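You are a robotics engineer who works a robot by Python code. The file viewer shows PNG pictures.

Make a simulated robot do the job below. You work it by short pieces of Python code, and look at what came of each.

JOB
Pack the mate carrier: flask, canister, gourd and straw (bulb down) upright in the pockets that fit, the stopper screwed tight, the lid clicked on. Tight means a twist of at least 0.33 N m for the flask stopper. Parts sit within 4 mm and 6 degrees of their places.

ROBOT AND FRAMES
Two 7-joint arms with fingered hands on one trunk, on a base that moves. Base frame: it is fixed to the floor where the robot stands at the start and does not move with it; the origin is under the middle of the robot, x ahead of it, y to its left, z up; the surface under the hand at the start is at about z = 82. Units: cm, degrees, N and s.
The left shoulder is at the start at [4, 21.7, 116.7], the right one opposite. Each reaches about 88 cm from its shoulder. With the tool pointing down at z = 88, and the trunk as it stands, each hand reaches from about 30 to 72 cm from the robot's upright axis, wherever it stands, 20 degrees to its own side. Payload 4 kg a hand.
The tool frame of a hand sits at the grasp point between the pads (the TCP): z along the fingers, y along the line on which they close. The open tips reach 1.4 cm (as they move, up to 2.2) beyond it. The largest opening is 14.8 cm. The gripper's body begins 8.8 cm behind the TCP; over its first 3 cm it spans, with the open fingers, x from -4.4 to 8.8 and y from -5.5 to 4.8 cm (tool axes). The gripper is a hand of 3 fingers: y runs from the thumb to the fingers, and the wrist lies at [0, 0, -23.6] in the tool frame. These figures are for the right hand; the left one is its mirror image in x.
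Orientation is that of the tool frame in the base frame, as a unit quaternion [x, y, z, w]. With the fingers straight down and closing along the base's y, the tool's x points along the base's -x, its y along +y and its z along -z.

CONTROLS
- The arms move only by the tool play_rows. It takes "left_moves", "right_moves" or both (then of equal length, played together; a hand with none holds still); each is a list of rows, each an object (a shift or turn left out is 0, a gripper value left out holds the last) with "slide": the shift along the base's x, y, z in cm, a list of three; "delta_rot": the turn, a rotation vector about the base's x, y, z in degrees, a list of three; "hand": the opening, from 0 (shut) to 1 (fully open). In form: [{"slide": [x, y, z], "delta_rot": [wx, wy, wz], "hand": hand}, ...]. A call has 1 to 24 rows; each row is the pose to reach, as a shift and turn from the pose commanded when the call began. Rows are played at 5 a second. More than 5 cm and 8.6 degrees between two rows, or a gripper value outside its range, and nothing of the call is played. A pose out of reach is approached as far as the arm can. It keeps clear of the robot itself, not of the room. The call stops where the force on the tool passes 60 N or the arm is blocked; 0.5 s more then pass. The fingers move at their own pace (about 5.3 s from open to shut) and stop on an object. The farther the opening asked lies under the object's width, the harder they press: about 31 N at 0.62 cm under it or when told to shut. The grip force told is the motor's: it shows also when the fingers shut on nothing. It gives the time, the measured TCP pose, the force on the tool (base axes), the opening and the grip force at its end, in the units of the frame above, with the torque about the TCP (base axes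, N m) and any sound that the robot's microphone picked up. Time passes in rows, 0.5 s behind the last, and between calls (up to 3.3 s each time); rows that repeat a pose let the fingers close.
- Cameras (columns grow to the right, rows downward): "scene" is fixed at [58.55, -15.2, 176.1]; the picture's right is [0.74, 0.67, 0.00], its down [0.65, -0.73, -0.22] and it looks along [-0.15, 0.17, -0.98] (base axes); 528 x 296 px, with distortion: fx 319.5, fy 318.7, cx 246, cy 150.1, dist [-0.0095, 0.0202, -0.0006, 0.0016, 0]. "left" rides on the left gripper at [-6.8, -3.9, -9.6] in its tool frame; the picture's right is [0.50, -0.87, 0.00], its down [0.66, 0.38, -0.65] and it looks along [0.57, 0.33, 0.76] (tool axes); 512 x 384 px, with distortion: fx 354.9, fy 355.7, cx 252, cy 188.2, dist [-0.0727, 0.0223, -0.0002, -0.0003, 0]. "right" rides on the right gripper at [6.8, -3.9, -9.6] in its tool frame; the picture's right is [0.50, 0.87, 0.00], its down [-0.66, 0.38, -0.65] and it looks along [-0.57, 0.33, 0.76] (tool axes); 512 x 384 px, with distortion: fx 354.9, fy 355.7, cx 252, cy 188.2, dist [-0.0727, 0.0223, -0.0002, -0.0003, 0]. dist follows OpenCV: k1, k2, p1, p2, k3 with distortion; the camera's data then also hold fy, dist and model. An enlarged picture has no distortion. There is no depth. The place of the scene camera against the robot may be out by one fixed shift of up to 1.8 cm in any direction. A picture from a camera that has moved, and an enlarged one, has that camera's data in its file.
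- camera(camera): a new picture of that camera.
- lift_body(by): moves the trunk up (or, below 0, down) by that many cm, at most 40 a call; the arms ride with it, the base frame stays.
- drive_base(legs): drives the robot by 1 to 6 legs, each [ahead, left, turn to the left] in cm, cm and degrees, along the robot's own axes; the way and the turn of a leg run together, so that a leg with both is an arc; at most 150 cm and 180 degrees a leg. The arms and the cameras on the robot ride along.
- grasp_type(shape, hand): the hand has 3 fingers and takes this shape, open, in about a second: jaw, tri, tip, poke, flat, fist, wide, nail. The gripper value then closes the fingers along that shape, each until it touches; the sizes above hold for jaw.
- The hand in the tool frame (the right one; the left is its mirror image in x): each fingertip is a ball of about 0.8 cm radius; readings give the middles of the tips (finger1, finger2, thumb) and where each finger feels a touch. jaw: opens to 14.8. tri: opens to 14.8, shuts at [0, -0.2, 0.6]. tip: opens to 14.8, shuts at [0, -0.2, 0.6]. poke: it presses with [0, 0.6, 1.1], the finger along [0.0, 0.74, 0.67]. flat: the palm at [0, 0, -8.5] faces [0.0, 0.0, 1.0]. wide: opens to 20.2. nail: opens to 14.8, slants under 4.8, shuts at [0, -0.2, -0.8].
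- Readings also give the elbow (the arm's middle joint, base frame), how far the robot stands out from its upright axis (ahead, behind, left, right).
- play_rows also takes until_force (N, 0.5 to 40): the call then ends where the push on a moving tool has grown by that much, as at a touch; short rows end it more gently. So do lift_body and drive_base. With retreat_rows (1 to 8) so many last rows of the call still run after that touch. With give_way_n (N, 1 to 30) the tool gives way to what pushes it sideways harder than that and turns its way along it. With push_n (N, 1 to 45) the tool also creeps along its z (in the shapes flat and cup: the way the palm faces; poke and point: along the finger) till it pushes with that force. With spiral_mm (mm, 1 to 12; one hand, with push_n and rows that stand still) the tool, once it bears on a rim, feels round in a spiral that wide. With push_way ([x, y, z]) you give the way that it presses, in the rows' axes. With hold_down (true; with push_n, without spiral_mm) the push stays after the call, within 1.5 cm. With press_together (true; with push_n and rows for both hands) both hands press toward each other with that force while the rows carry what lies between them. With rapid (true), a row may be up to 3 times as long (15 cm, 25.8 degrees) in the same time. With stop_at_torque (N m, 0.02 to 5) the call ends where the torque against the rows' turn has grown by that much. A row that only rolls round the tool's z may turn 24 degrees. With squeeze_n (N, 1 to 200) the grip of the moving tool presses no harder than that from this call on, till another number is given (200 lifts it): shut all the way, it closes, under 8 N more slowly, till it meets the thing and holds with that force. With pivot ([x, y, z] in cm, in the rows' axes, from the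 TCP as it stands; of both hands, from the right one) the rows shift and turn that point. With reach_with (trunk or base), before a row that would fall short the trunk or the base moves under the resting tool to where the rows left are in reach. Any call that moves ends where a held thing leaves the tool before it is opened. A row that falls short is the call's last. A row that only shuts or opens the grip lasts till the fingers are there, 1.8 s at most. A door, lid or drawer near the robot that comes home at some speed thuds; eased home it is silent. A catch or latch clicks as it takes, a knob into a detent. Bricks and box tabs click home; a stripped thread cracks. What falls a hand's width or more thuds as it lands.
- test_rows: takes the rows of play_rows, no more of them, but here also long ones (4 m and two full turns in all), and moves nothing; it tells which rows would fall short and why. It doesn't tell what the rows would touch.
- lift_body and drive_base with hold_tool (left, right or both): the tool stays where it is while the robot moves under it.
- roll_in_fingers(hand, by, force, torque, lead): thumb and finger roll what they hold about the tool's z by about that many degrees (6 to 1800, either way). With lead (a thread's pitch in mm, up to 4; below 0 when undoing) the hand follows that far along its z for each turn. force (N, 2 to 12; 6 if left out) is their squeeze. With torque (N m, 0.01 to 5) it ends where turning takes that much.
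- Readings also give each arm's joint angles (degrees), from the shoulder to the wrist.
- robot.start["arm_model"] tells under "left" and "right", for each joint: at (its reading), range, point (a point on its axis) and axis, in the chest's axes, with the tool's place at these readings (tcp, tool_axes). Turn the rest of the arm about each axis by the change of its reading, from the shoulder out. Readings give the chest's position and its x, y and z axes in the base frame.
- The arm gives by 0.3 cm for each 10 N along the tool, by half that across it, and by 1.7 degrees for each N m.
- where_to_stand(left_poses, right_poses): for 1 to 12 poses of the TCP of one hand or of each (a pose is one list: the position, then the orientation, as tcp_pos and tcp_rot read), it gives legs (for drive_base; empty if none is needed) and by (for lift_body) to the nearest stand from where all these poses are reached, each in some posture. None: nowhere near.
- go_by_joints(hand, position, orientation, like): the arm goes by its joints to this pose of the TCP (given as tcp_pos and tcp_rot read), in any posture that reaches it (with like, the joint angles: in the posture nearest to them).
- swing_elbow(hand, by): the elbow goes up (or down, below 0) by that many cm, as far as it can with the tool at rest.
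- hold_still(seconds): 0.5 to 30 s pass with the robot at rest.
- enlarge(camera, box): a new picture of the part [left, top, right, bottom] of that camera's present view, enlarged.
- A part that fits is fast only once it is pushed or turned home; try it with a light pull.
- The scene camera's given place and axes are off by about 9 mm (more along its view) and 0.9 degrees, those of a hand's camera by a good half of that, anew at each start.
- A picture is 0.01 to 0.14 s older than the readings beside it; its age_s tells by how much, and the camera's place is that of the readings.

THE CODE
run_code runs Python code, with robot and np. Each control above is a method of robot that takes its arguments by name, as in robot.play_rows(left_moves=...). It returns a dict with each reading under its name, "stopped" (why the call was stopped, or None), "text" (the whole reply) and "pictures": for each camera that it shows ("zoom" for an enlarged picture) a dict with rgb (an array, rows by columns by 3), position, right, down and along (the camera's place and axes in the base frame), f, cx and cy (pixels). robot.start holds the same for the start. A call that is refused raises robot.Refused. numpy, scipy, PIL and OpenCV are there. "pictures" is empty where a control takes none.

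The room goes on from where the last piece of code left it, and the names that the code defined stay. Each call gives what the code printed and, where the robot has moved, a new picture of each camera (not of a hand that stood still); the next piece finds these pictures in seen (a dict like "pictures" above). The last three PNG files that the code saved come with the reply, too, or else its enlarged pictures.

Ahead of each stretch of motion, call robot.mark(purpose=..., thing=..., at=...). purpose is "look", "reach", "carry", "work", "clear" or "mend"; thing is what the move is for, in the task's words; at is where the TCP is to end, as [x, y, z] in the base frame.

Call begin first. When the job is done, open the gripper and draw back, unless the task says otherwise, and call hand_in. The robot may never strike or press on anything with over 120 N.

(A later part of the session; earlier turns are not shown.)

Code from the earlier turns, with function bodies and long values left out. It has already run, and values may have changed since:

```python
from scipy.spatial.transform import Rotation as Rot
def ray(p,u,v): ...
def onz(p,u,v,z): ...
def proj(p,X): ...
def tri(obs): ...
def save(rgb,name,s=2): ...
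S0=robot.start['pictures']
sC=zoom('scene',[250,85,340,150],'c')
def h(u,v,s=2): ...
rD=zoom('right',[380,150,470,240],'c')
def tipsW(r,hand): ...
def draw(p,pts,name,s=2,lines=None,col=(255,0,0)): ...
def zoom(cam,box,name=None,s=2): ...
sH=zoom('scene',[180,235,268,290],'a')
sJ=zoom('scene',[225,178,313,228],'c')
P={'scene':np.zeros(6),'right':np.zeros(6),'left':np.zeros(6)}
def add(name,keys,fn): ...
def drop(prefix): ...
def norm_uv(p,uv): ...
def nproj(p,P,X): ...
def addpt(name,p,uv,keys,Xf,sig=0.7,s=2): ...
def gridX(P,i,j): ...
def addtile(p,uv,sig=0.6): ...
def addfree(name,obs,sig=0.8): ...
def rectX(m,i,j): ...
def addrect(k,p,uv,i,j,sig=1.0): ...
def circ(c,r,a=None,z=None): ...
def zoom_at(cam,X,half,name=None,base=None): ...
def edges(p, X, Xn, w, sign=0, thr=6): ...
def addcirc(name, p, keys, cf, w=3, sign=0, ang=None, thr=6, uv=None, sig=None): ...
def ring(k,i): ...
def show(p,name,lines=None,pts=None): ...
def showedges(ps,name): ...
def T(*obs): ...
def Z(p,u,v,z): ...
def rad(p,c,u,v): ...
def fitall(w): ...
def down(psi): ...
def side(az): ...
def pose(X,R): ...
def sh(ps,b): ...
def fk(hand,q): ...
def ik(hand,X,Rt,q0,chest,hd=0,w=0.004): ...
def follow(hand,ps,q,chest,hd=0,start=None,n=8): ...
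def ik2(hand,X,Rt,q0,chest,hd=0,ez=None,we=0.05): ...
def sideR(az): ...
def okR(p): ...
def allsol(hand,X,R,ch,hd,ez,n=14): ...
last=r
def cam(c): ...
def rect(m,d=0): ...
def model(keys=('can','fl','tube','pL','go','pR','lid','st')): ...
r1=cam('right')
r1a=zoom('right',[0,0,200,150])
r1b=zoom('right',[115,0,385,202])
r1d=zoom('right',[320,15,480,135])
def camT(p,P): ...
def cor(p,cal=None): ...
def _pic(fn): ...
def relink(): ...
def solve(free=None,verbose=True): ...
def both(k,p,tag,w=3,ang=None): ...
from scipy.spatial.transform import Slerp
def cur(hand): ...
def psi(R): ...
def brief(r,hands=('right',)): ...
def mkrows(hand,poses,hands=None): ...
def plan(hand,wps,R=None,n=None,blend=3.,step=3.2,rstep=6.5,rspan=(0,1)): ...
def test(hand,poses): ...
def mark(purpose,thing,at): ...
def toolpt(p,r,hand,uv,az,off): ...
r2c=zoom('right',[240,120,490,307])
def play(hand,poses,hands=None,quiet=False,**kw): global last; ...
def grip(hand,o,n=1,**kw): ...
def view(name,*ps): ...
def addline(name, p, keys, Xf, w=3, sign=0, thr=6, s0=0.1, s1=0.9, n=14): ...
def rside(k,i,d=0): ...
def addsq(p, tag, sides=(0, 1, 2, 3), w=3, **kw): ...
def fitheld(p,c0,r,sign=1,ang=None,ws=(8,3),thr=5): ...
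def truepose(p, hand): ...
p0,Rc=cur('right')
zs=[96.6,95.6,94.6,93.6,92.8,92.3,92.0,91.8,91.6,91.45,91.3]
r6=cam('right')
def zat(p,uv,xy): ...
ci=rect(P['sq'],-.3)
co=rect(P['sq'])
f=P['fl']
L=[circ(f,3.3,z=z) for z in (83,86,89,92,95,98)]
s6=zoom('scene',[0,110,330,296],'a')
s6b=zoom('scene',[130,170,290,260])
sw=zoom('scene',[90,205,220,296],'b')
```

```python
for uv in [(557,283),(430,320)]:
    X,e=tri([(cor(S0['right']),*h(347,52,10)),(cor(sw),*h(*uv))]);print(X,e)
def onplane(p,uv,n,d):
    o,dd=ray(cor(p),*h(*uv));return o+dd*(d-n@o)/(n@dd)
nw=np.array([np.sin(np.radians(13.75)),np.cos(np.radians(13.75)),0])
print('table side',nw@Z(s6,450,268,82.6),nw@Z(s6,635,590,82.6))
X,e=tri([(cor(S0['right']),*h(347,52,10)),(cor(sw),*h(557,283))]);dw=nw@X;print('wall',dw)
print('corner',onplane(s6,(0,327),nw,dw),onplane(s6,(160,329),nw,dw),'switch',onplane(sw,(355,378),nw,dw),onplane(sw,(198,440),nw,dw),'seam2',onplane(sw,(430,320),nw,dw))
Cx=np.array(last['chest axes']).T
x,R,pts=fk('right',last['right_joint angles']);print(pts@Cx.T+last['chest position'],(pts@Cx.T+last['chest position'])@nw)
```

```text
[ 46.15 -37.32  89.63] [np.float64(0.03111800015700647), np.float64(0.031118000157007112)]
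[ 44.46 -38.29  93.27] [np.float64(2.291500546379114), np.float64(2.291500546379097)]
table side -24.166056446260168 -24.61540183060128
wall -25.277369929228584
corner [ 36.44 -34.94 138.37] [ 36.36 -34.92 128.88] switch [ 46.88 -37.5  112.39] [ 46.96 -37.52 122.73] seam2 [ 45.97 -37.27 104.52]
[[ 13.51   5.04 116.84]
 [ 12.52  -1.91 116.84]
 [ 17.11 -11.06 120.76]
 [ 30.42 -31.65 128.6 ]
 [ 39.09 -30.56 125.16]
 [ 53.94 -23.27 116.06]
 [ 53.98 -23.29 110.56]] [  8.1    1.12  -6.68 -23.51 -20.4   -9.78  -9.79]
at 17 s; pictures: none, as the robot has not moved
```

```python
uw=np.array([nw[1],-nw[0],0]);UW=uw@np.array([36.4,-34.9,0])
def dwall(X):
    X=np.atleast_2d(X);a=UW-X@uw;b=X@nw-dw
    return np.where((a>0)&(b>0),np.hypot(a,b),np.maximum(a,b))
def chest(): 
    Cx=np.array(last['chest axes']).T;return np.array(last['chest position']),np.degrees(np.arctan2(Cx[1,0],Cx[0,0]))
def armsph(pts):
    S=[]
    for s in np.linspace(0,1,6): S.append(np.r_[pts[1]*(1-s)+pts[3]*s,6.])
    S.append(np.r_[pts[3],6.8])
    for s in np.linspace(0,1,9): S.append(np.r_[pts[4]*(1-s)+pts[5]*s,5.])
    S.append(np.r_[pts[5],6.]);S.append(np.r_[pts[6],5.])
    return np.array(S)
def armwall(pts):
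    S=armsph(pts);return float((dwall(S[:,:3])-S[:,3]).min())
def sim(hand,poses,q=None,every=3,ch=None):
    c,hd=ch or chest();q=np.array(last[hand+'_joint angles'] if q is None else q,float);mw=99
    for i,(X,R) in enumerate(poses):
        q,e,pts=ik(hand,X,R,q,c,hd);mw=min(mw,armwall(pts))
        if i%every==every-1 or i==len(poses)-1: print(i,np.array(X).round(1),q.round(0),'err %.2f'%e,'elbow',pts[3].round(0),'wall %.1f'%armwall(pts))
    print('min wall %.1f'%mw);return q
def line(a,b,Ra,Rb,n=8):
    sl=Slerp([0,1],Rot.concatenate([Ra,Rb]));return [(np.array(a)*(1-s)+np.array(b)*s,sl(s)) for s in np.linspace(0,1,n+1)[1:]]
D=down(12)
sim('right',line([45.9,-5.4,91],[45.9,-5.4,103],D,D,4)+line([45.9,-5.4,103],[54.4,-23.5,103],D,D)+line([54.4,-23.5,103],[54.4,-23.5,92.2],D,D,4),q=[-57.9,142.2,42.6,130.7,-103.6,64.0,133.8],every=2)
p0=cur('right')[0]
ps=plan('right',[p0+[0,0,6],[51,-15,108],[39,-14,111]],down(-20),rspan=(.35,1),blend=4);sim('right',ps,every=1)
```

```text
1 [45.9 -5.4 97. ] [-51. 141.  45. 130. -94.  70. 125.] err 0.00 elbow [ 34. -26. 134.] wall 2.1
3 [ 45.9  -5.4 103. ] [-43. 140.  49. 127. -87.  77. 117.] err 0.00 elbow [ 31. -26. 137.] wall 3.4
5 [ 48.   -9.9 103. ] [-43. 136.  44. 121. -88.  80. 106.] err 0.00 elbow [ 29. -28. 136.] wall 2.9
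7 [ 50.2 -14.4 103. ] [-42. 133.  41. 114. -88.  82.  95.] err 0.00 elbow [ 28. -30. 135.] wall 3.0
9 [ 52.3 -19.  103. ] [-43. 132.  38. 105. -88.  85.  84.] err 0.00 elbow [ 28. -30. 134.] wall 1.8
11 [ 54.4 -23.5 103. ] [-45. 131.  36.  96. -87.  87.  74.] err 0.00 elbow [ 28. -31. 133.] wall 0.1
13 [ 54.4 -23.5  97.6] [-50. 131.  34.  98. -87.  78.  79.] err 0.00 elbow [ 30. -31. 131.] wall 0.2
15 [ 54.4 -23.5  92.2] [-55. 133.  31.  98. -87.  68.  83.] err 0.00 elbow [ 31. -31. 130.] wall -0.1
min wall -0.1
0 [ 54.4 -23.4  93.3] [-56. 130.  36.  98. -91.  73.  83.] err 0.00 elbow [ 31. -31. 129.] wall 0.0
1 [ 54.4 -23.4  95.5] [-53. 130.  36.  98. -90.  76.  81.] err 0.00 elbow [ 30. -31. 130.] wall 0.0
2 [ 54.1 -22.7  98.4] [-49. 131.  36.  99. -89.  80.  80.] err 0.00 elbow [ 29. -31. 132.] wall 0.3
3 [ 53.5 -21.1 100.9] [-46. 132.  37. 102. -89.  82.  82.] err 0.00 elbow [ 29. -31. 133.] wall 1.0
4 [ 52.7 -19.2 103.1] [-43. 133.  38. 104. -88.  84.  86.] err 0.00 elbow [ 28. -30. 134.] wall 2.0
5 [ 51.9 -17.3 105.3] [-40. 134.  39. 106. -86.  86.  93.] err 0.00 elbow [ 28. -29. 136.] wall 3.1
6 [ 50.5 -15.7 107.3] [-37. 134.  39. 109. -85.  88.  99.] err 0.00 elbow [ 27. -29. 137.] wall 4.0
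7 [ 48.  -14.8 108.7] [-33. 133.  39. 114. -84.  90. 106.] err 0.00 elbow [ 25. -29. 138.] wall 4.5
8 [ 45.1 -14.5 109.5] [-28. 130.  39. 119. -84.  91. 113.] err 0.00 elbow [ 23. -30. 138.] wall 5.2
9 [ 42.2 -14.3 110.2] [-24. 128.  38. 124. -84.  93. 119.] err 0.00 elbow [ 20. -31. 138.] wall 6.4
10 [ 40.  -14.1 110.7] [-20. 126.  38. 127. -84.  95. 124.] err 0.00 elbow [ 18. -31. 138.] wall 7.5
11 [ 39. -14. 111.] [-18. 126.  37. 129. -83.  96. 125.] err 0.00 elbow [ 18. -32. 138.] wall 8.2
min wall 0.0
at 17 s; pictures: none, as the robot has not moved
```

```python
mark('clear','gourd',p0)
grip('right',7.0,1)
mark('mend','forearm clear of the wall',p0)
last=robot.swing_elbow(hand='right',by=3);brief(last)
c,hd=chest();print(armwall(Rot.from_euler('z',hd,degrees=True).apply(fk('right',last['right_joint angles'])[2])+c))
```

```text
t 18.1 stopped: None
right pos [54.45, -23.39, 92.15] psi 11.8 z [0.003, -0.006, -1.0] F [0.5, 1.1, 0.6] T [0.02, 0.03, 0.0] open 7.06 grip 0.0
   tips [[3.64, 2.11, 0.68], [-3.71, 2.06, 0.5], [0.0, -4.34, 0.61]] q [-56.3, 130.0, 35.6, 99.4, -91.6, 71.7, 84.7] elbow [30.32, -31.82, 128.26]
   left_mean force : [-0.11, 0.15, -0.11]
   right_mean force : [-0.03, 0.05, 0.12]
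   right joints allow a turn about the tool's z of : [90.0, -250.0]
   the right forearm leant on something, up to 5 N : 
   chest [12.06, 19.96, 116.77]
   meas-target [ 0.02  0.   -0.05] meas-cmd [ 0.02  0.   -0.05]
t 19.3 stopped: None
right pos [54.44, -23.49, 92.05] psi 11.9 z [0.004, -0.004, -1.0] F [0.1, 0.1, 0.4] T [0.02, -0.02, 0.03] open 7.04 grip 0.0
   tips [[3.84, 2.12, 0.61], [-3.71, 2.06, 0.5], [0.0, -4.34, 0.61]] q [-51.4, 135.5, 24.7, 99.6, -81.5, 62.4, 84.2] elbow [31.54, -29.24, 131.57]
   chest [12.12, 19.94, 116.73]
0.4166055527089938
at 19 s; pictures: scene, right
```

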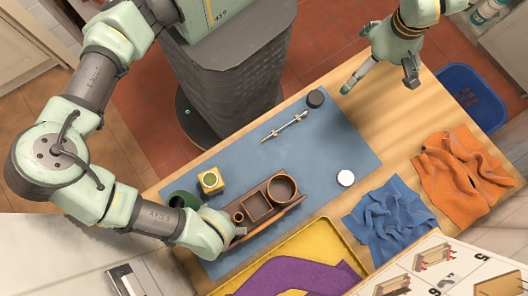

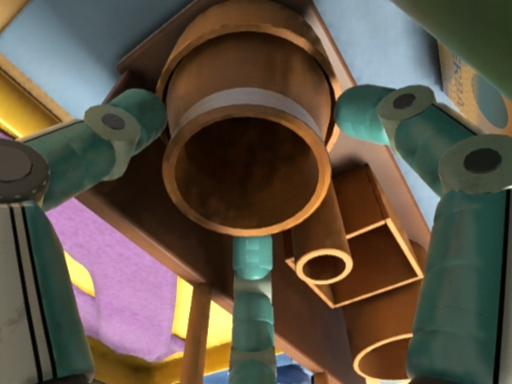

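```python
print([toolpt(r6,last,'right',uv,30,0.95) for uv in [(757,220),(920,325)]])
ca=np.radians(P['sq'][3]);cn=np.array([np.cos(ca),np.sin(ca),0]);cl=np.array([-cn[1],cn[0],0]);C0=np.r_[P['sq'][:2],0]
def cc(X): X=np.array(X)-C0;return np.array([X@cn,X@cl,X[2]])
for uv in [(200,442),(260,466),(310,455),(325,420),(338,375)]: print('handle',cc(onplane(r1,uv,cn,cn@C0+5.15)))
print('wall top',cc(Z(sJ,850,255,92.7)),cc(Z(sJ,868,292,92.7)),cc(Z(sJ,975,208,92.7)),cc(Z(sH,428,245,92.7)))
print('bar',cc(Z(sJ,560,462,100.5)),cc(Z(sJ,583,500,100.5)))
```

```text
[array([ 5.04, -1.49]), array([ 5.93, -4.59])]
handle [  5.15  -0.5  100.  ]
handle [ 5.15  1.97 99.92]
handle [ 5.15  3.8  98.31]
handle [ 5.15  4.03 96.04]
handle [ 5.15  4.08 92.9 ]
wall top [ 4.46  9.13 92.7 ] [ 5.32  9.   92.7 ] [ 5.12 11.98 92.7 ] [  5.08 -16.01  92.7 ]
bar [  4.37   0.94 100.5 ] [  5.21   0.9  100.5 ]
at 19 s; pictures: none, as the robot has not moved
```

```python
def cw(n,l,z): return C0+n*cn+l*cl+[0,0,z]
def handsph(hand,r):
    rs=[.8,3.4,4.66,8.2];S=[];rr=r if np.ndim(r) else [r]*3
    for az,r in zip((30,150,270),rr):
        ch=[(r,.6,.82),(np.interp(r,rs,[3.0,5.04,5.83,7.77]),np.interp(r,rs,[-1,-1.45,-1.35,-1.6]),1.0),(np.interp(r,rs,[4.9,5.93,6.31,6.66]),-4.55,1.1),(3.8,-9.5,1.1)]
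        e=np.array([np.cos(np.radians(az)),np.sin(np.radians(az))])
        for a,b in zip(ch[:-1],ch[1:]):
            for s in np.linspace(0,1,6):
                v=np.array(a)*(1-s)+np.array(b)*s;S.append([*(e*v[0]),v[1],v[2]])
        for z in (-10.6,-13): S.append([*(e*3.2),z,1.9])
    S+=[[0,0,-12.3,3.8],[0,0,-16,4.6],[0,0,-20,5],[7.4,-4.25,-10.6,1.9],[5.5,-3.2,-12.5,1.3]]
    S=np.array(S)
    if hand=='left': S[:,0]*=-1
    return S
def dcyl(X,c,r,z0,z1):
    a=np.hypot(X[:,0]-c[0],X[:,1]-c[1])-r;b=np.maximum(z0-X[:,2],X[:,2]-z1)
    return np.where((a>0)&(b>0),np.hypot(a,b),np.maximum(a,b))
def dbox(X,c,hs,yaw):
    q=np.abs(Rot.from_euler('z',-yaw,degrees=True).apply(X-c))-hs;return np.linalg.norm(np.maximum(q,0),axis=1)+np.minimum(q.max(1),0)
def dpoly(X,Q,r):
    d=np.full(len(X),1e3)
    for a,b in zip(Q[:-1],Q[1:]):
        t=np.clip((X-a)@(b-a)/((b-a)@(b-a)),0,1);d=np.minimum(d,np.linalg.norm(X-a-t[:,None]*(b-a),axis=1))
    return d-r
HQ=np.array([cw(4.87,l,z) for l,z in [(4.05,92.7),(4.0,97),(3.7,98.7),(3,99.7),(1.8,100.25),(-5.9,100.25),(-7.1,99.7),(-7.8,98.7),(-8.1,97),(-8.15,92.7)]])
OB={'handle':lambda X:dpoly(X,HQ,.45),'back':lambda X:dbox(X,cw(4.9,-2,87.8),[.5,14,4.9],P['sq'][3]),'base':lambda X:dbox(X,cw(.3,-2,83.6),[5.2,14,.7],P['sq'][3]),
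'tube':lambda X:dcyl(X,P['tube'],1.3,83,P['tube'][2]),'pL':lambda X:dcyl(X,P['pL'],3.84,83,P['pL'][2]),'pR':lambda X:dcyl(X,P['pR'],4.24,83,88.2),
'sq':lambda X:dbox(X,np.r_[P['sq'][:2],86.2],[3.26,3.26,3],P['sq'][3]),'gourd':lambda X:dcyl(X,P['pR'],3.3,83,92.5),
'flask':lambda X:np.minimum(dcyl(X,P['fl'],3.3,83,100.5),dcyl(X,P['fl'],2.1,83,103.15)),
'can':lambda X:np.minimum(dbox(X,np.r_[P['can'][:2],87.4],[2.73,2.73,4.5],-23.4),dcyl(X,P['can'],2.05,83,93.3)),
'stopper':lambda X:dcyl(X,P['st'],2.55,83,86.1),'wall':dwall,'table':lambda X:dbox(X,uw*(37+40)+nw*23+[0,0,62.9],[40,47.5,20],-13.75)}
def clear(hand,poses,r,extra=None,lim=2.5,skip=()):
    S=handsph(hand,r);out={}
    if extra is not None: S=np.vstack([S,extra])
    for i,(X,R) in enumerate(poses):
        W=R.apply(S[:,:3])+X
        for k,f in OB.items():
            if k in skip: continue
            d=float((f(W)-S[:,3]).min())
            if d<lim and (k not in out or d<out[k][0]): out[k]=(round(d,2),i)
    return out
p0=cur('right')[0]
ps=plan('right',[p0+[0,0,7.5],[51,-14.5,108],[39,-14,111]],down(-20),rspan=(.4,1),blend=3.5)
print(clear('right',[cur('right')]+ps,4.34));sim('right',ps,every=2);test('right',ps)
for a in (4,8,12,16,20): print(a,clear('right',[(np.r_[P['sq'][:2],z],down(a)) for z in np.arange(94.7,104,.5)],3.05))
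show(r6,'a',[HQ]);show(r1,'b',[HQ])
```

```text
{'handle': (-0.16, 2), 'back': (0.43, 0), 'tube': (1.23, 0), 'pR': (2.41, 0), 'gourd': (0.14, 0), 'flask': (1.09, 0)}
1 [ 54.4 -23.5  95.5] [-48. 136.  25.  98. -80.  67.  80.] err 0.00 elbow [ 31. -29. 133.] wall 1.1
3 [ 53.8 -21.7 101.2] [-41. 137.  26. 100. -79.  74.  79.] err 0.00 elbow [ 29. -29. 136.] wall 2.3
5 [ 52.1 -17.4 105.3] [-35. 140.  28. 106. -76.  77.  89.] err 0.00 elbow [ 28. -27. 139.] wall 4.8
7 [ 48.3 -14.4 108.6] [-27. 141.  27. 114. -73.  78. 103.] err 0.00 elbow [ 25. -26. 142.] wall 7.0
9 [ 42.3 -14.1 110.2] [-16. 137.  23. 124. -73.  79. 116.] err 0.00 elbow [ 19. -27. 143.] wall 8.9
11 [ 39. -14. 111.] [ -9. 136.  21. 129. -72.  81. 122.] err 0.00 elbow [ 16. -27. 143.] wall 10.6
min wall 0.4
every row is in reach
right fingertips at the last pose, as now bent (base frame): [[36.1, -10.5, 110.5], [43.2, -13.1, 110.6], [37.5, -17.9, 110.5]]
4 {'handle': (-0.29, 0), 'back': (1.93, 0), 'tube': (1.43, 0), 'pL': (2.08, 0)}
8 {'handle': (0.08, 0), 'back': (2.08, 0), 'tube': (1.53, 0), 'pL': (1.95, 0)}
12 {'handle': (0.46, 0), 'back': (2.23, 0), 'tube': (1.65, 0), 'pL': (1.84, 0)}
16 {'handle': (0.4, 2), 'back': (2.37, 0), 'tube': (1.79, 0), 'pL': (1.74, 0)}
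20 {'handle': (0.06, 2), 'back': (2.21, 0), 'tube': (1.93, 0), 'pL': (1.66, 0)}
at 19 s; pictures: scene, a.png, b.png
```

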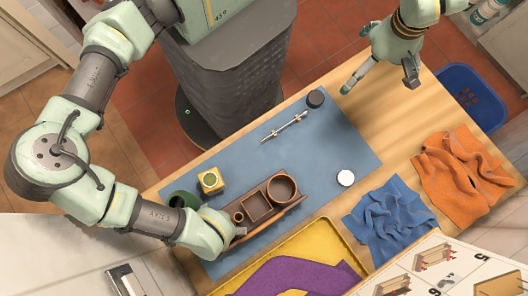

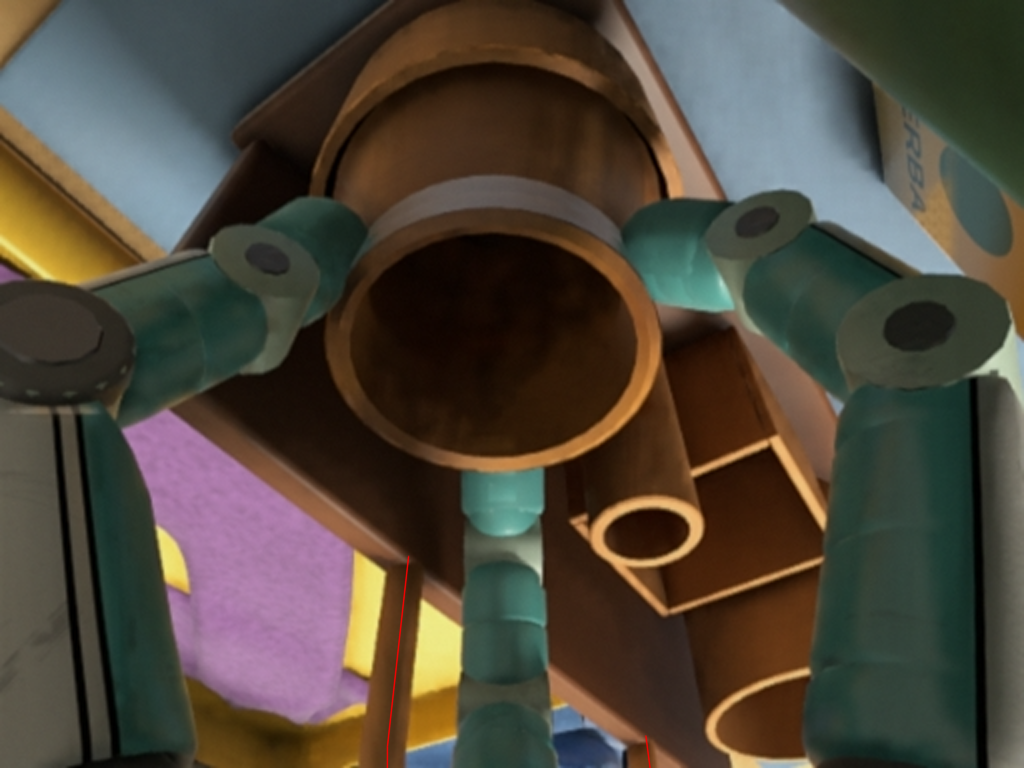

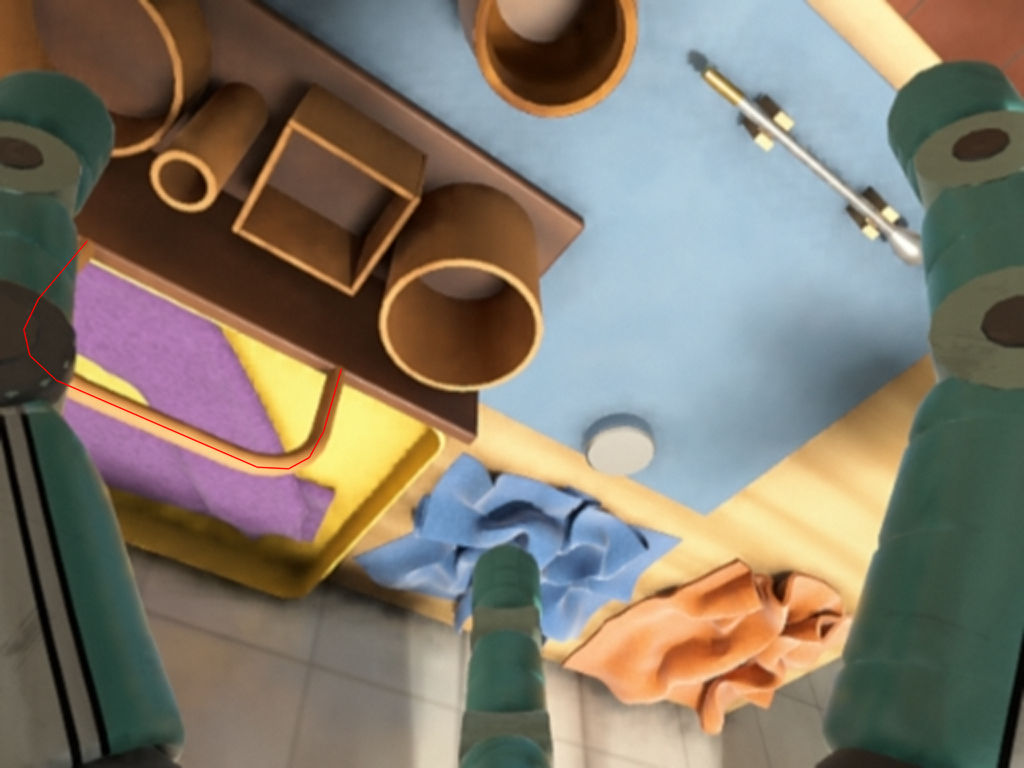

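```python
from scipy.interpolate import PchipInterpolator
def dense(poses,k=4):
    out=[]
    for a,b in zip(poses[:-1],poses[1:]): out+=line(a[0],b[0],a[1],b[1],k)
    return out
def keyed(keys,n=None):
    # keys: (row index, x,y,z,psi); first is the present pose
    K=np.array(keys,float);f=PchipInterpolator(K[:,0],K[:,1:]);return [(f(i)[:3],down(f(i)[3])) for i in range(1,int(K[-1,0])+1)]
def off(n,l,z): return p0+n*cn+l*cl+[0,0,z]
ps=keyed([(0,*p0,12),(1,*off(-.05,0,1),13),(2,*off(-.25,0,2.8),15),(3,*off(-.6,.1,5),15.5),(4,*off(-1.1,.5,7.5),15),(5,*off(-1.9,1.5,10.2),13),(7,*off(-5,4.5,14.8),3),(10,42.5,-14.3,110,-13),(11,40.2,-14.1,110.7,-18),(12,39,-14,111,-20)])
cl_=clear('right',dense([cur('right')]+ps),4.34);print(cl_);sim('right',ps,every=4)
if min(v[0] for k,v in cl_.items() if k!='gourd')>.3 and test('right',ps):
    mark('clear','gourd',ps[-1][0]);play('right',ps)
    r7=cam('right');show(r7,'a',model(('tube','pR','pL','can','fl','lid')))
```

```text
{'handle': (0.38, 3), 'back': (0.55, 0), 'tube': (1.22, 1), 'gourd': (0.16, 0), 'flask': (0.58, 9)}
3 [ 53.5 -22.7  99.6] [-43. 135.  26. 100. -80.  73.  76.] err 0.00 elbow [ 29. -29. 135.] wall 1.4
7 [ 48.4 -16.4 108.1] [-27. 138.  26. 112. -75.  80.  99.] err 0.00 elbow [ 24. -27. 141.] wall 5.5
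11 [ 39. -14. 111.] [-10. 135.  22. 129. -73.  82. 122.] err 0.00 elbow [ 16. -28. 143.] wall 10.5
min wall 0.4
every row is in reach
right fingertips at the last pose, as now bent (base frame): [[36.1, -10.5, 110.5], [43.2, -13.1, 110.6], [37.5, -17.9, 110.5]]
t 22.2 stopped: None
right pos [38.92, -13.99, 111.03] psi -20.0 z [0.009, 0.003, -1.0] F [0.8, 0.5, -0.7] T [0.0, -0.02, -0.03] open 7.04 grip 0.1
   tips [[3.75, 2.16, 0.57], [-3.71, 2.06, 0.5], [0.0, -4.34, 0.61]] q [-11.4, 129.8, 28.6, 129.6, -78.1, 89.0, 124.4] elbow [15.97, -29.6, 140.37]
   right joints allow a turn about the tool's z of : [50.0, -290.0]
   chest [11.83, 19.96, 116.57]
   meas-target [-0.08  0.01  0.03] meas-cmd [-0.07 -0.09 -0.12]
at 22 s; pictures: scene, right, a.png
```

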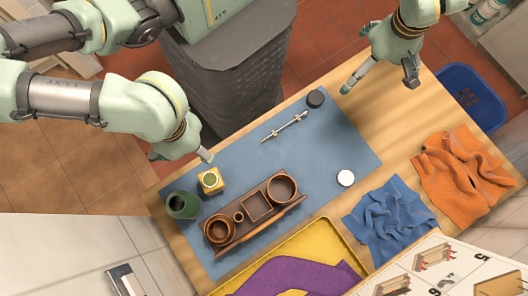

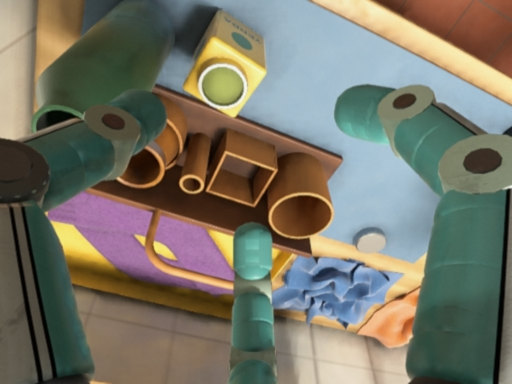

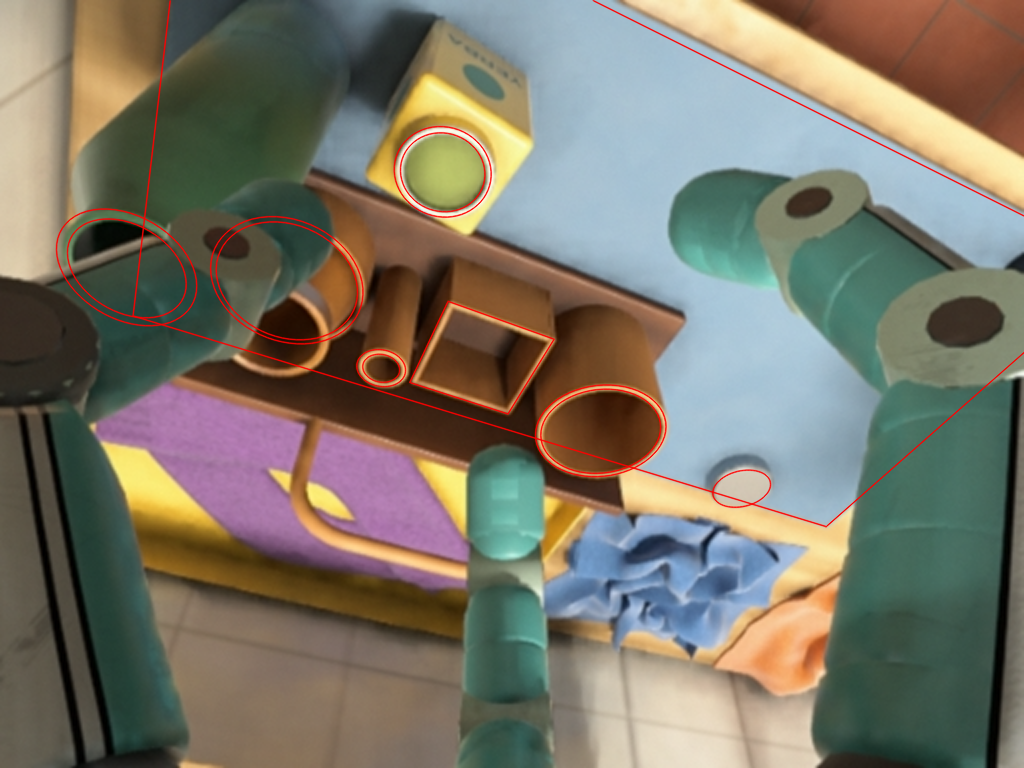

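```python
r7a=zoom('right',[150,0,310,120],'b');r7b=zoom('right',[170,120,340,247]);view('vr7',r7,r7a,r7b)
for w in (5,2.5):
    both('can',r7a,'v7',w);both('tube',r7b,'v7',min(w,3));both('pL',r7b,'v7',min(w,3));addsq(r7b,'v7',w=min(w,3));solve(['vr7'],False)
s7=zoom_at('scene',P['can'][:3]-[0,0,2],6,'c');both('can',s7,'s7');addsq(sJ,'sJ')
s7f=zoom_at('scene',P['fl'][:3],6);addcirc('c_fl_i7',s7f,['fl'],ring('fl',0),4,1)
solve(verbose=False)
for k in ('right','vr7','can','fl','tube','sq','pL','pR','lid','st','mat'): print(k,P[k])
s7g=zoom_at('scene',np.r_[P['pR'][:2],91],6);show(s7g,'a',[circ(P['pR'],2.59,z=92.5),circ(P['pR'],3.93)])
print('tip',T((rD,288,166),(r1d,206,151),(r2c,330,94)))
print('goldend',T((rD,372,245),(r1d,313,236),(r2c,376,178),(sC,272,482)))
print('neck',T((r1d,786,640),(r2c,565,531),(sC,578,279)))
for nm,o in [('r1',((rD,496,321),(r1d,450,304),(r2c,450,258))),('r2',((rD,418,367),(r1d,387,369),(r2c,390,283))),('r3',((r1d,783,590),(r2c,578,499),(sC,542,278))),('r4',((rD,689,633),(r1d,718,643),(r2c,524,517)))]: print(nm,T(*o))
```

```text
few l_sqv7_1o
few l_sqv7_1i
few l_sqv7_3o
few l_sqv7_3i
right [ 0.23 -0.06 -0.82  0.22 -0.32  0.36]
vr7 [-0.06 -0.03 -0.    0.01 -0.07 -0.03]
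can [ 44.01 -15.5   93.3    1.78   2.05]
fl [ 43.98 -24.59 103.17   1.78   2.1 ]
tube [ 55.94 -17.54  92.56   0.98   1.3 ]
sq [ 57.34 -12.11  89.23 -14.36   3.26]
pL [59.27 -4.55 92.06  3.53  3.84]
pR [ 54.42 -23.47  88.23   3.93   4.24]
lid [70.87 11.01 84.63  2.3 ]
st [49.09 23.33 86.11  2.31]
mat [ 54.92  -3.19  82.92 -13.69  15.    29.53]
tip (array([45.9 ,  2.34, 85.55]), [np.float64(0.0049536824169617594), np.float64(0.010230382794598857), np.float64(0.014850308182607129)])
goldend (array([46.44,  4.52, 85.45]), [np.float64(0.04193688140260626), np.float64(0.05956323631551735), np.float64(0.029487034844143944), np.float64(0.12637336810876088)])
neck (array([49.31, 16.14, 85.6 ]), [np.float64(0.05689377274585937), np.float64(0.04394440151889839), np.float64(0.05391792904786941)])
r1 (array([46.48,  7.08, 85.63]), [np.float64(0.0033498747754639865), np.float64(0.004000415546357235), np.float64(0.007335242455441328)])
r2 (array([47.72,  6.79, 85.61]), [np.float64(0.008673790024298656), np.float64(0.005925735636105447), np.float64(0.012684968036863746)])
r3 (array([48.49, 15.35, 85.64]), [np.float64(0.011463634707181765), np.float64(0.008082087001176196), np.float64(0.003938404919142062)])
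r4 (array([49.73, 15.02, 85.62]), [np.float64(0.010240700631953445), np.float64(0.0014536075375876415), np.float64(0.010440177432402312)])
at 22 s; pictures: b.png, c.png, a.png
```

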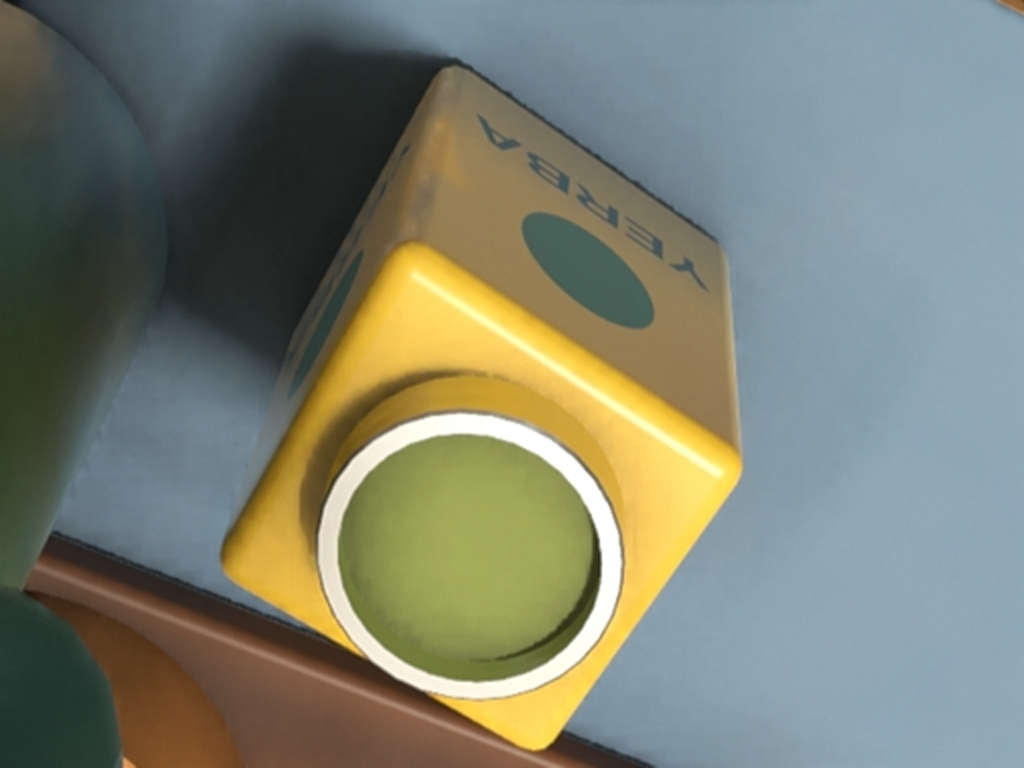

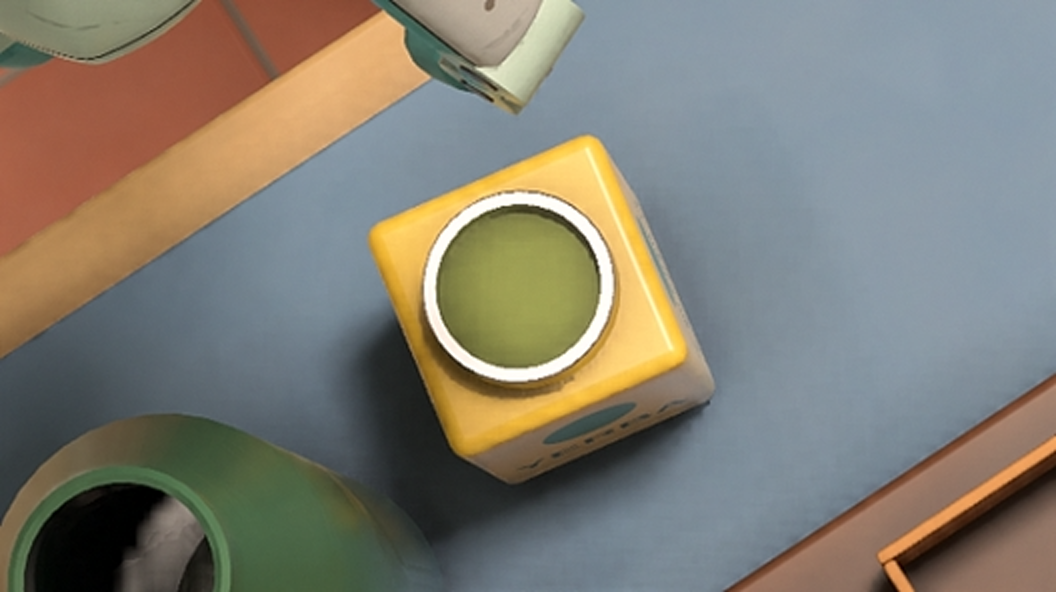

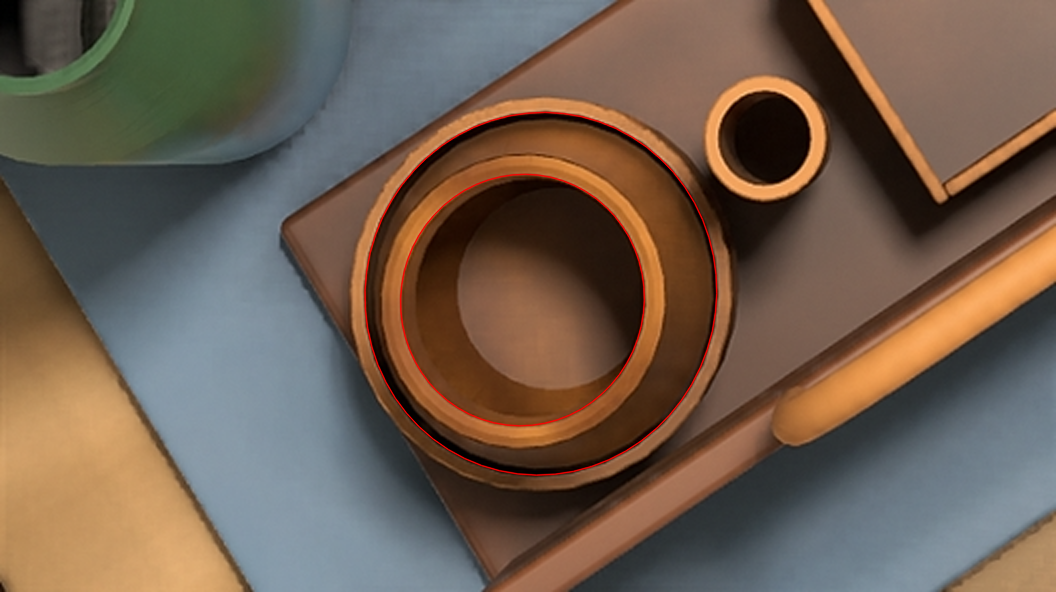

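```python
SA=np.array([45.9,2.34,85.56]);SD=np.array([49.31,16.14,85.58])-SA;SD/=np.linalg.norm(SD)
psS=np.degrees(np.arctan2(SD[1],SD[0]))-180;RS=down(psS)
GS=SA+7.85*SD+RS.apply([0,.42,-.6]);print(GS,psS)
ps=plan('left',[GS+[0,0,12],GS+[0,0,3.5]],RS,n=20,blend=6)
sim('left',ps,every=5);print(clear('left',ps[-5:],3.))
if test('left',ps):
    mark('reach','straw',GS);play('left',ps,2.4)
    l2=cam('left');show(l2,'a',[np.array([SA,SA+17.3*SD])]+model(('st','lid','pL')),tipsW(last,'left'))
```

```text
[48.19  9.86 86.17] -103.8798315595607
4 [ 54.   20.7 108. ] [ 112.   24.  -91.  107. -105.  112.  -65.] err 0.00 elbow [ 52.  48. 130.] wall 52.1
9 [ 50.9  14.9 102.8] [ 107.   15.  -92.  109. -107.  105.  -78.] err 0.00 elbow [ 54.  43. 127.] wall 45.8
14 [48.4 10.3 96.5] [ 101.    7.  -97.  108. -110.   98.  -94.] err 0.00 elbow [ 54.  37. 124.] wall 40.7
19 [48.2  9.9 89.7] [  96.    5. -104.  108. -114.   90. -110.] err 0.00 elbow [ 55.  36. 120.] wall 40.3
min wall 40.3
{}
every row is in reach
left fingertips at the last pose, as now bent (base frame): [[50.3, 2.0, 89.2], [53.7, 15.8, 89.2], [40.1, 11.8, 89.2]]
t 26.8 stopped: None
left pos [48.18, 9.88, 89.76] psi -103.5 z [-0.001, 0.004, -1.0] F [-0.2, 0.1, -0.1] T [-0.04, 0.02, 0.02] open 2.41 grip 0.1
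   tips [[-1.66, 1.03, 0.58], [1.66, 1.05, 0.51], [0.04, -1.91, 0.6]] q [95.5, 5.4, -102.4, 109.2, -116.1, 92.1, -109.8] elbow [55.31, 36.26, 119.65]
   left joints allow a turn about the tool's z of : [60.0, -310.0]
   chest [11.89, 19.92, 116.77]
   meas-target [-0.01  0.02  0.09] meas-cmd [ 0.17 -0.08  0.11]
at 27 s; pictures: scene, left, a.png
```

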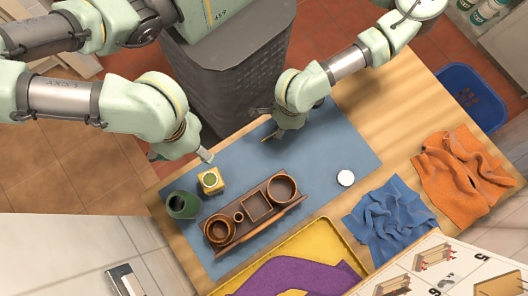

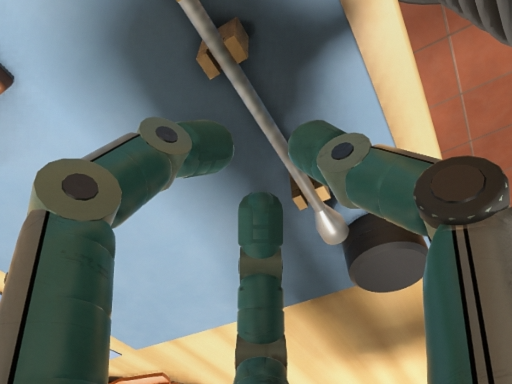

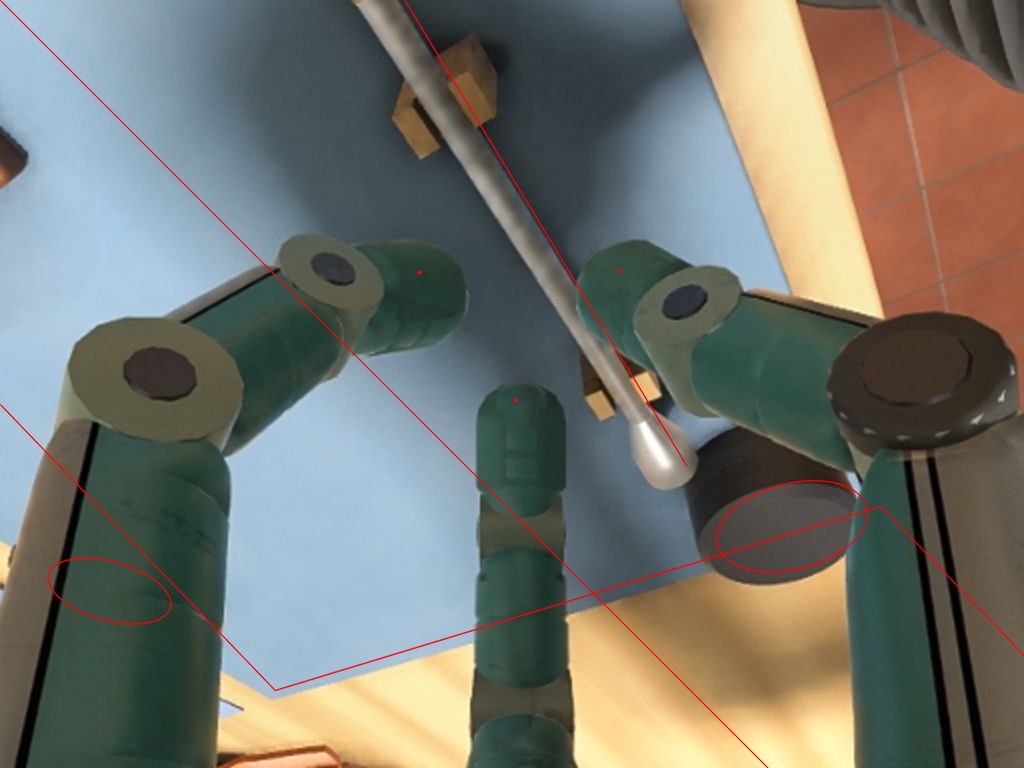

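```python
def sphout(p,C,rho=.82):
    o=cor(p)['position'];d=C-o;D=np.linalg.norm(d);d/=D;a=np.cross(d,[0,0,1.]);a/=np.linalg.norm(a);b=np.cross(d,a)
    t=np.radians(np.arange(0,361,10));return C-d*rho**2/D+rho*np.sqrt(1-(rho/D)**2)*(np.cos(t)[:,None]*a+np.sin(t)[:,None]*b)
def nomtips(hand,r,z=.58):
    T=np.array([[r*.866,r*.5,z],[-r*.866,r*.5,z],[0,-r,z]]);T[:,0]*=(1 if hand=='right' else -1);X,R=cur(hand);return R.apply(T)+X
l2a=zoom('left',[150,90,380,262]);show(l2a,'a',[sphout(l2a,c) for c in nomtips('left',1.95)])
r7c=zoom('right',[80,60,430,322]);show(r7c,'b',[sphout(r7c,c) for c in nomtips('right',4.3)])
l2b=zoom('left',[160,0,290,98],'c');l2c=zoom('left',[275,165,455,300])
```

```text
at 27 s; pictures: a.png, b.png, c.png
```

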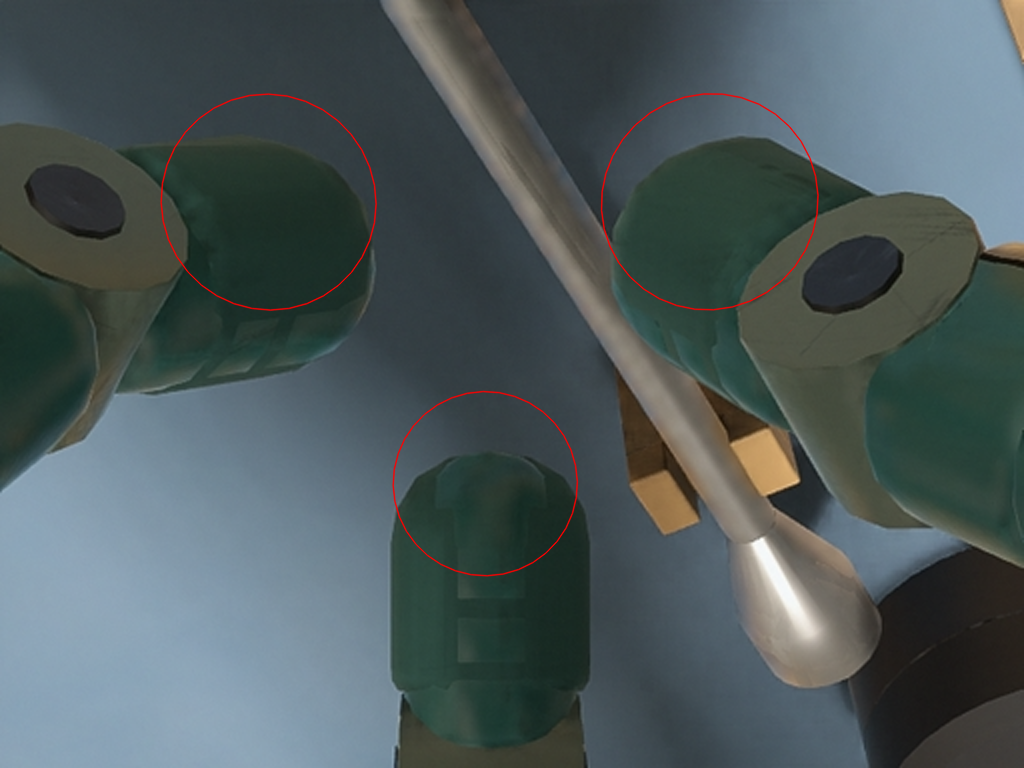

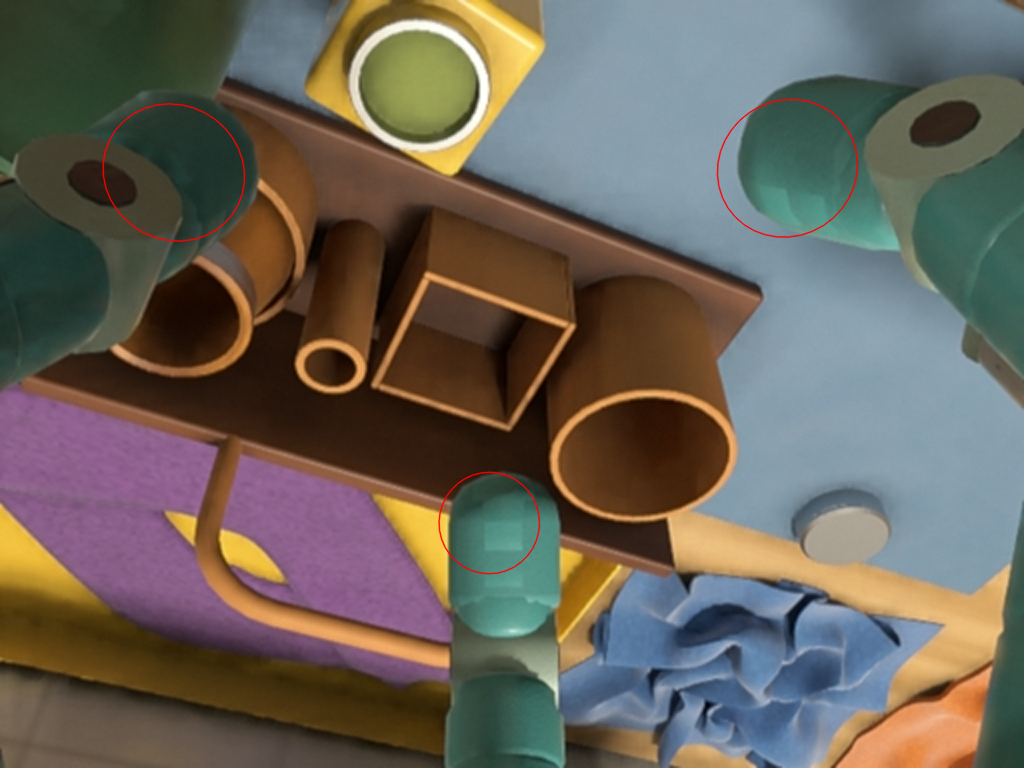

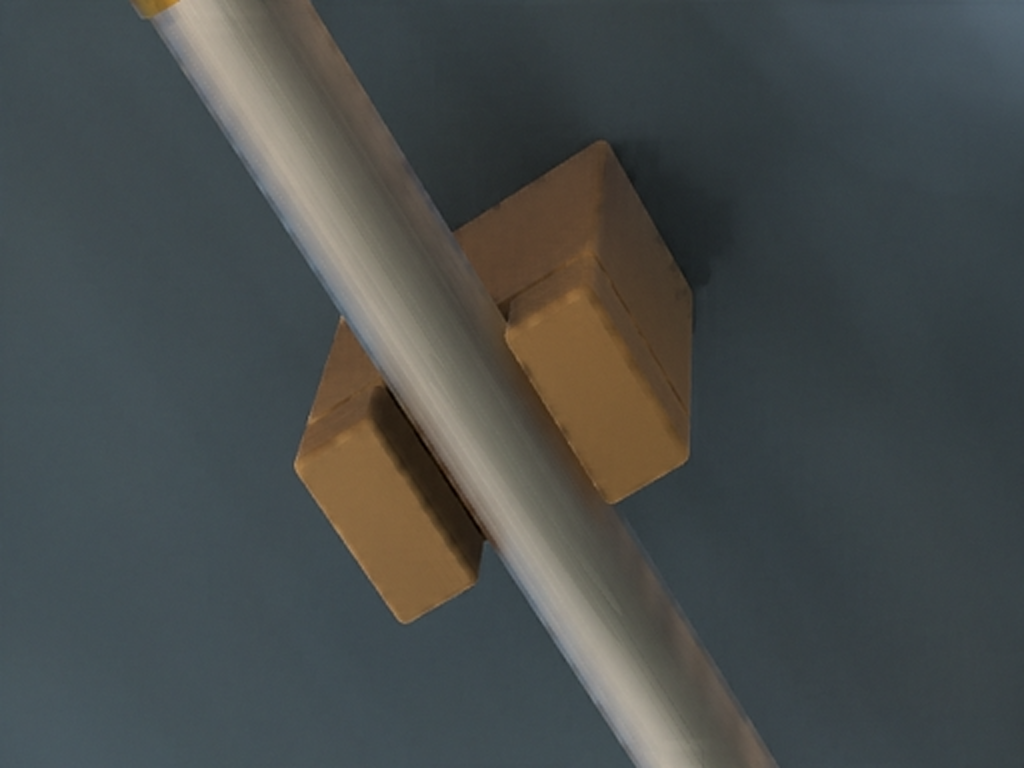

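```python
save(l2c['rgb'],'a');l2d=zoom('left',[90,260,255,384],'b');l2e=zoom('left',[340,0,512,129],'c')
```

```text
at 27 s; pictures: a.png, b.png, c.png
```

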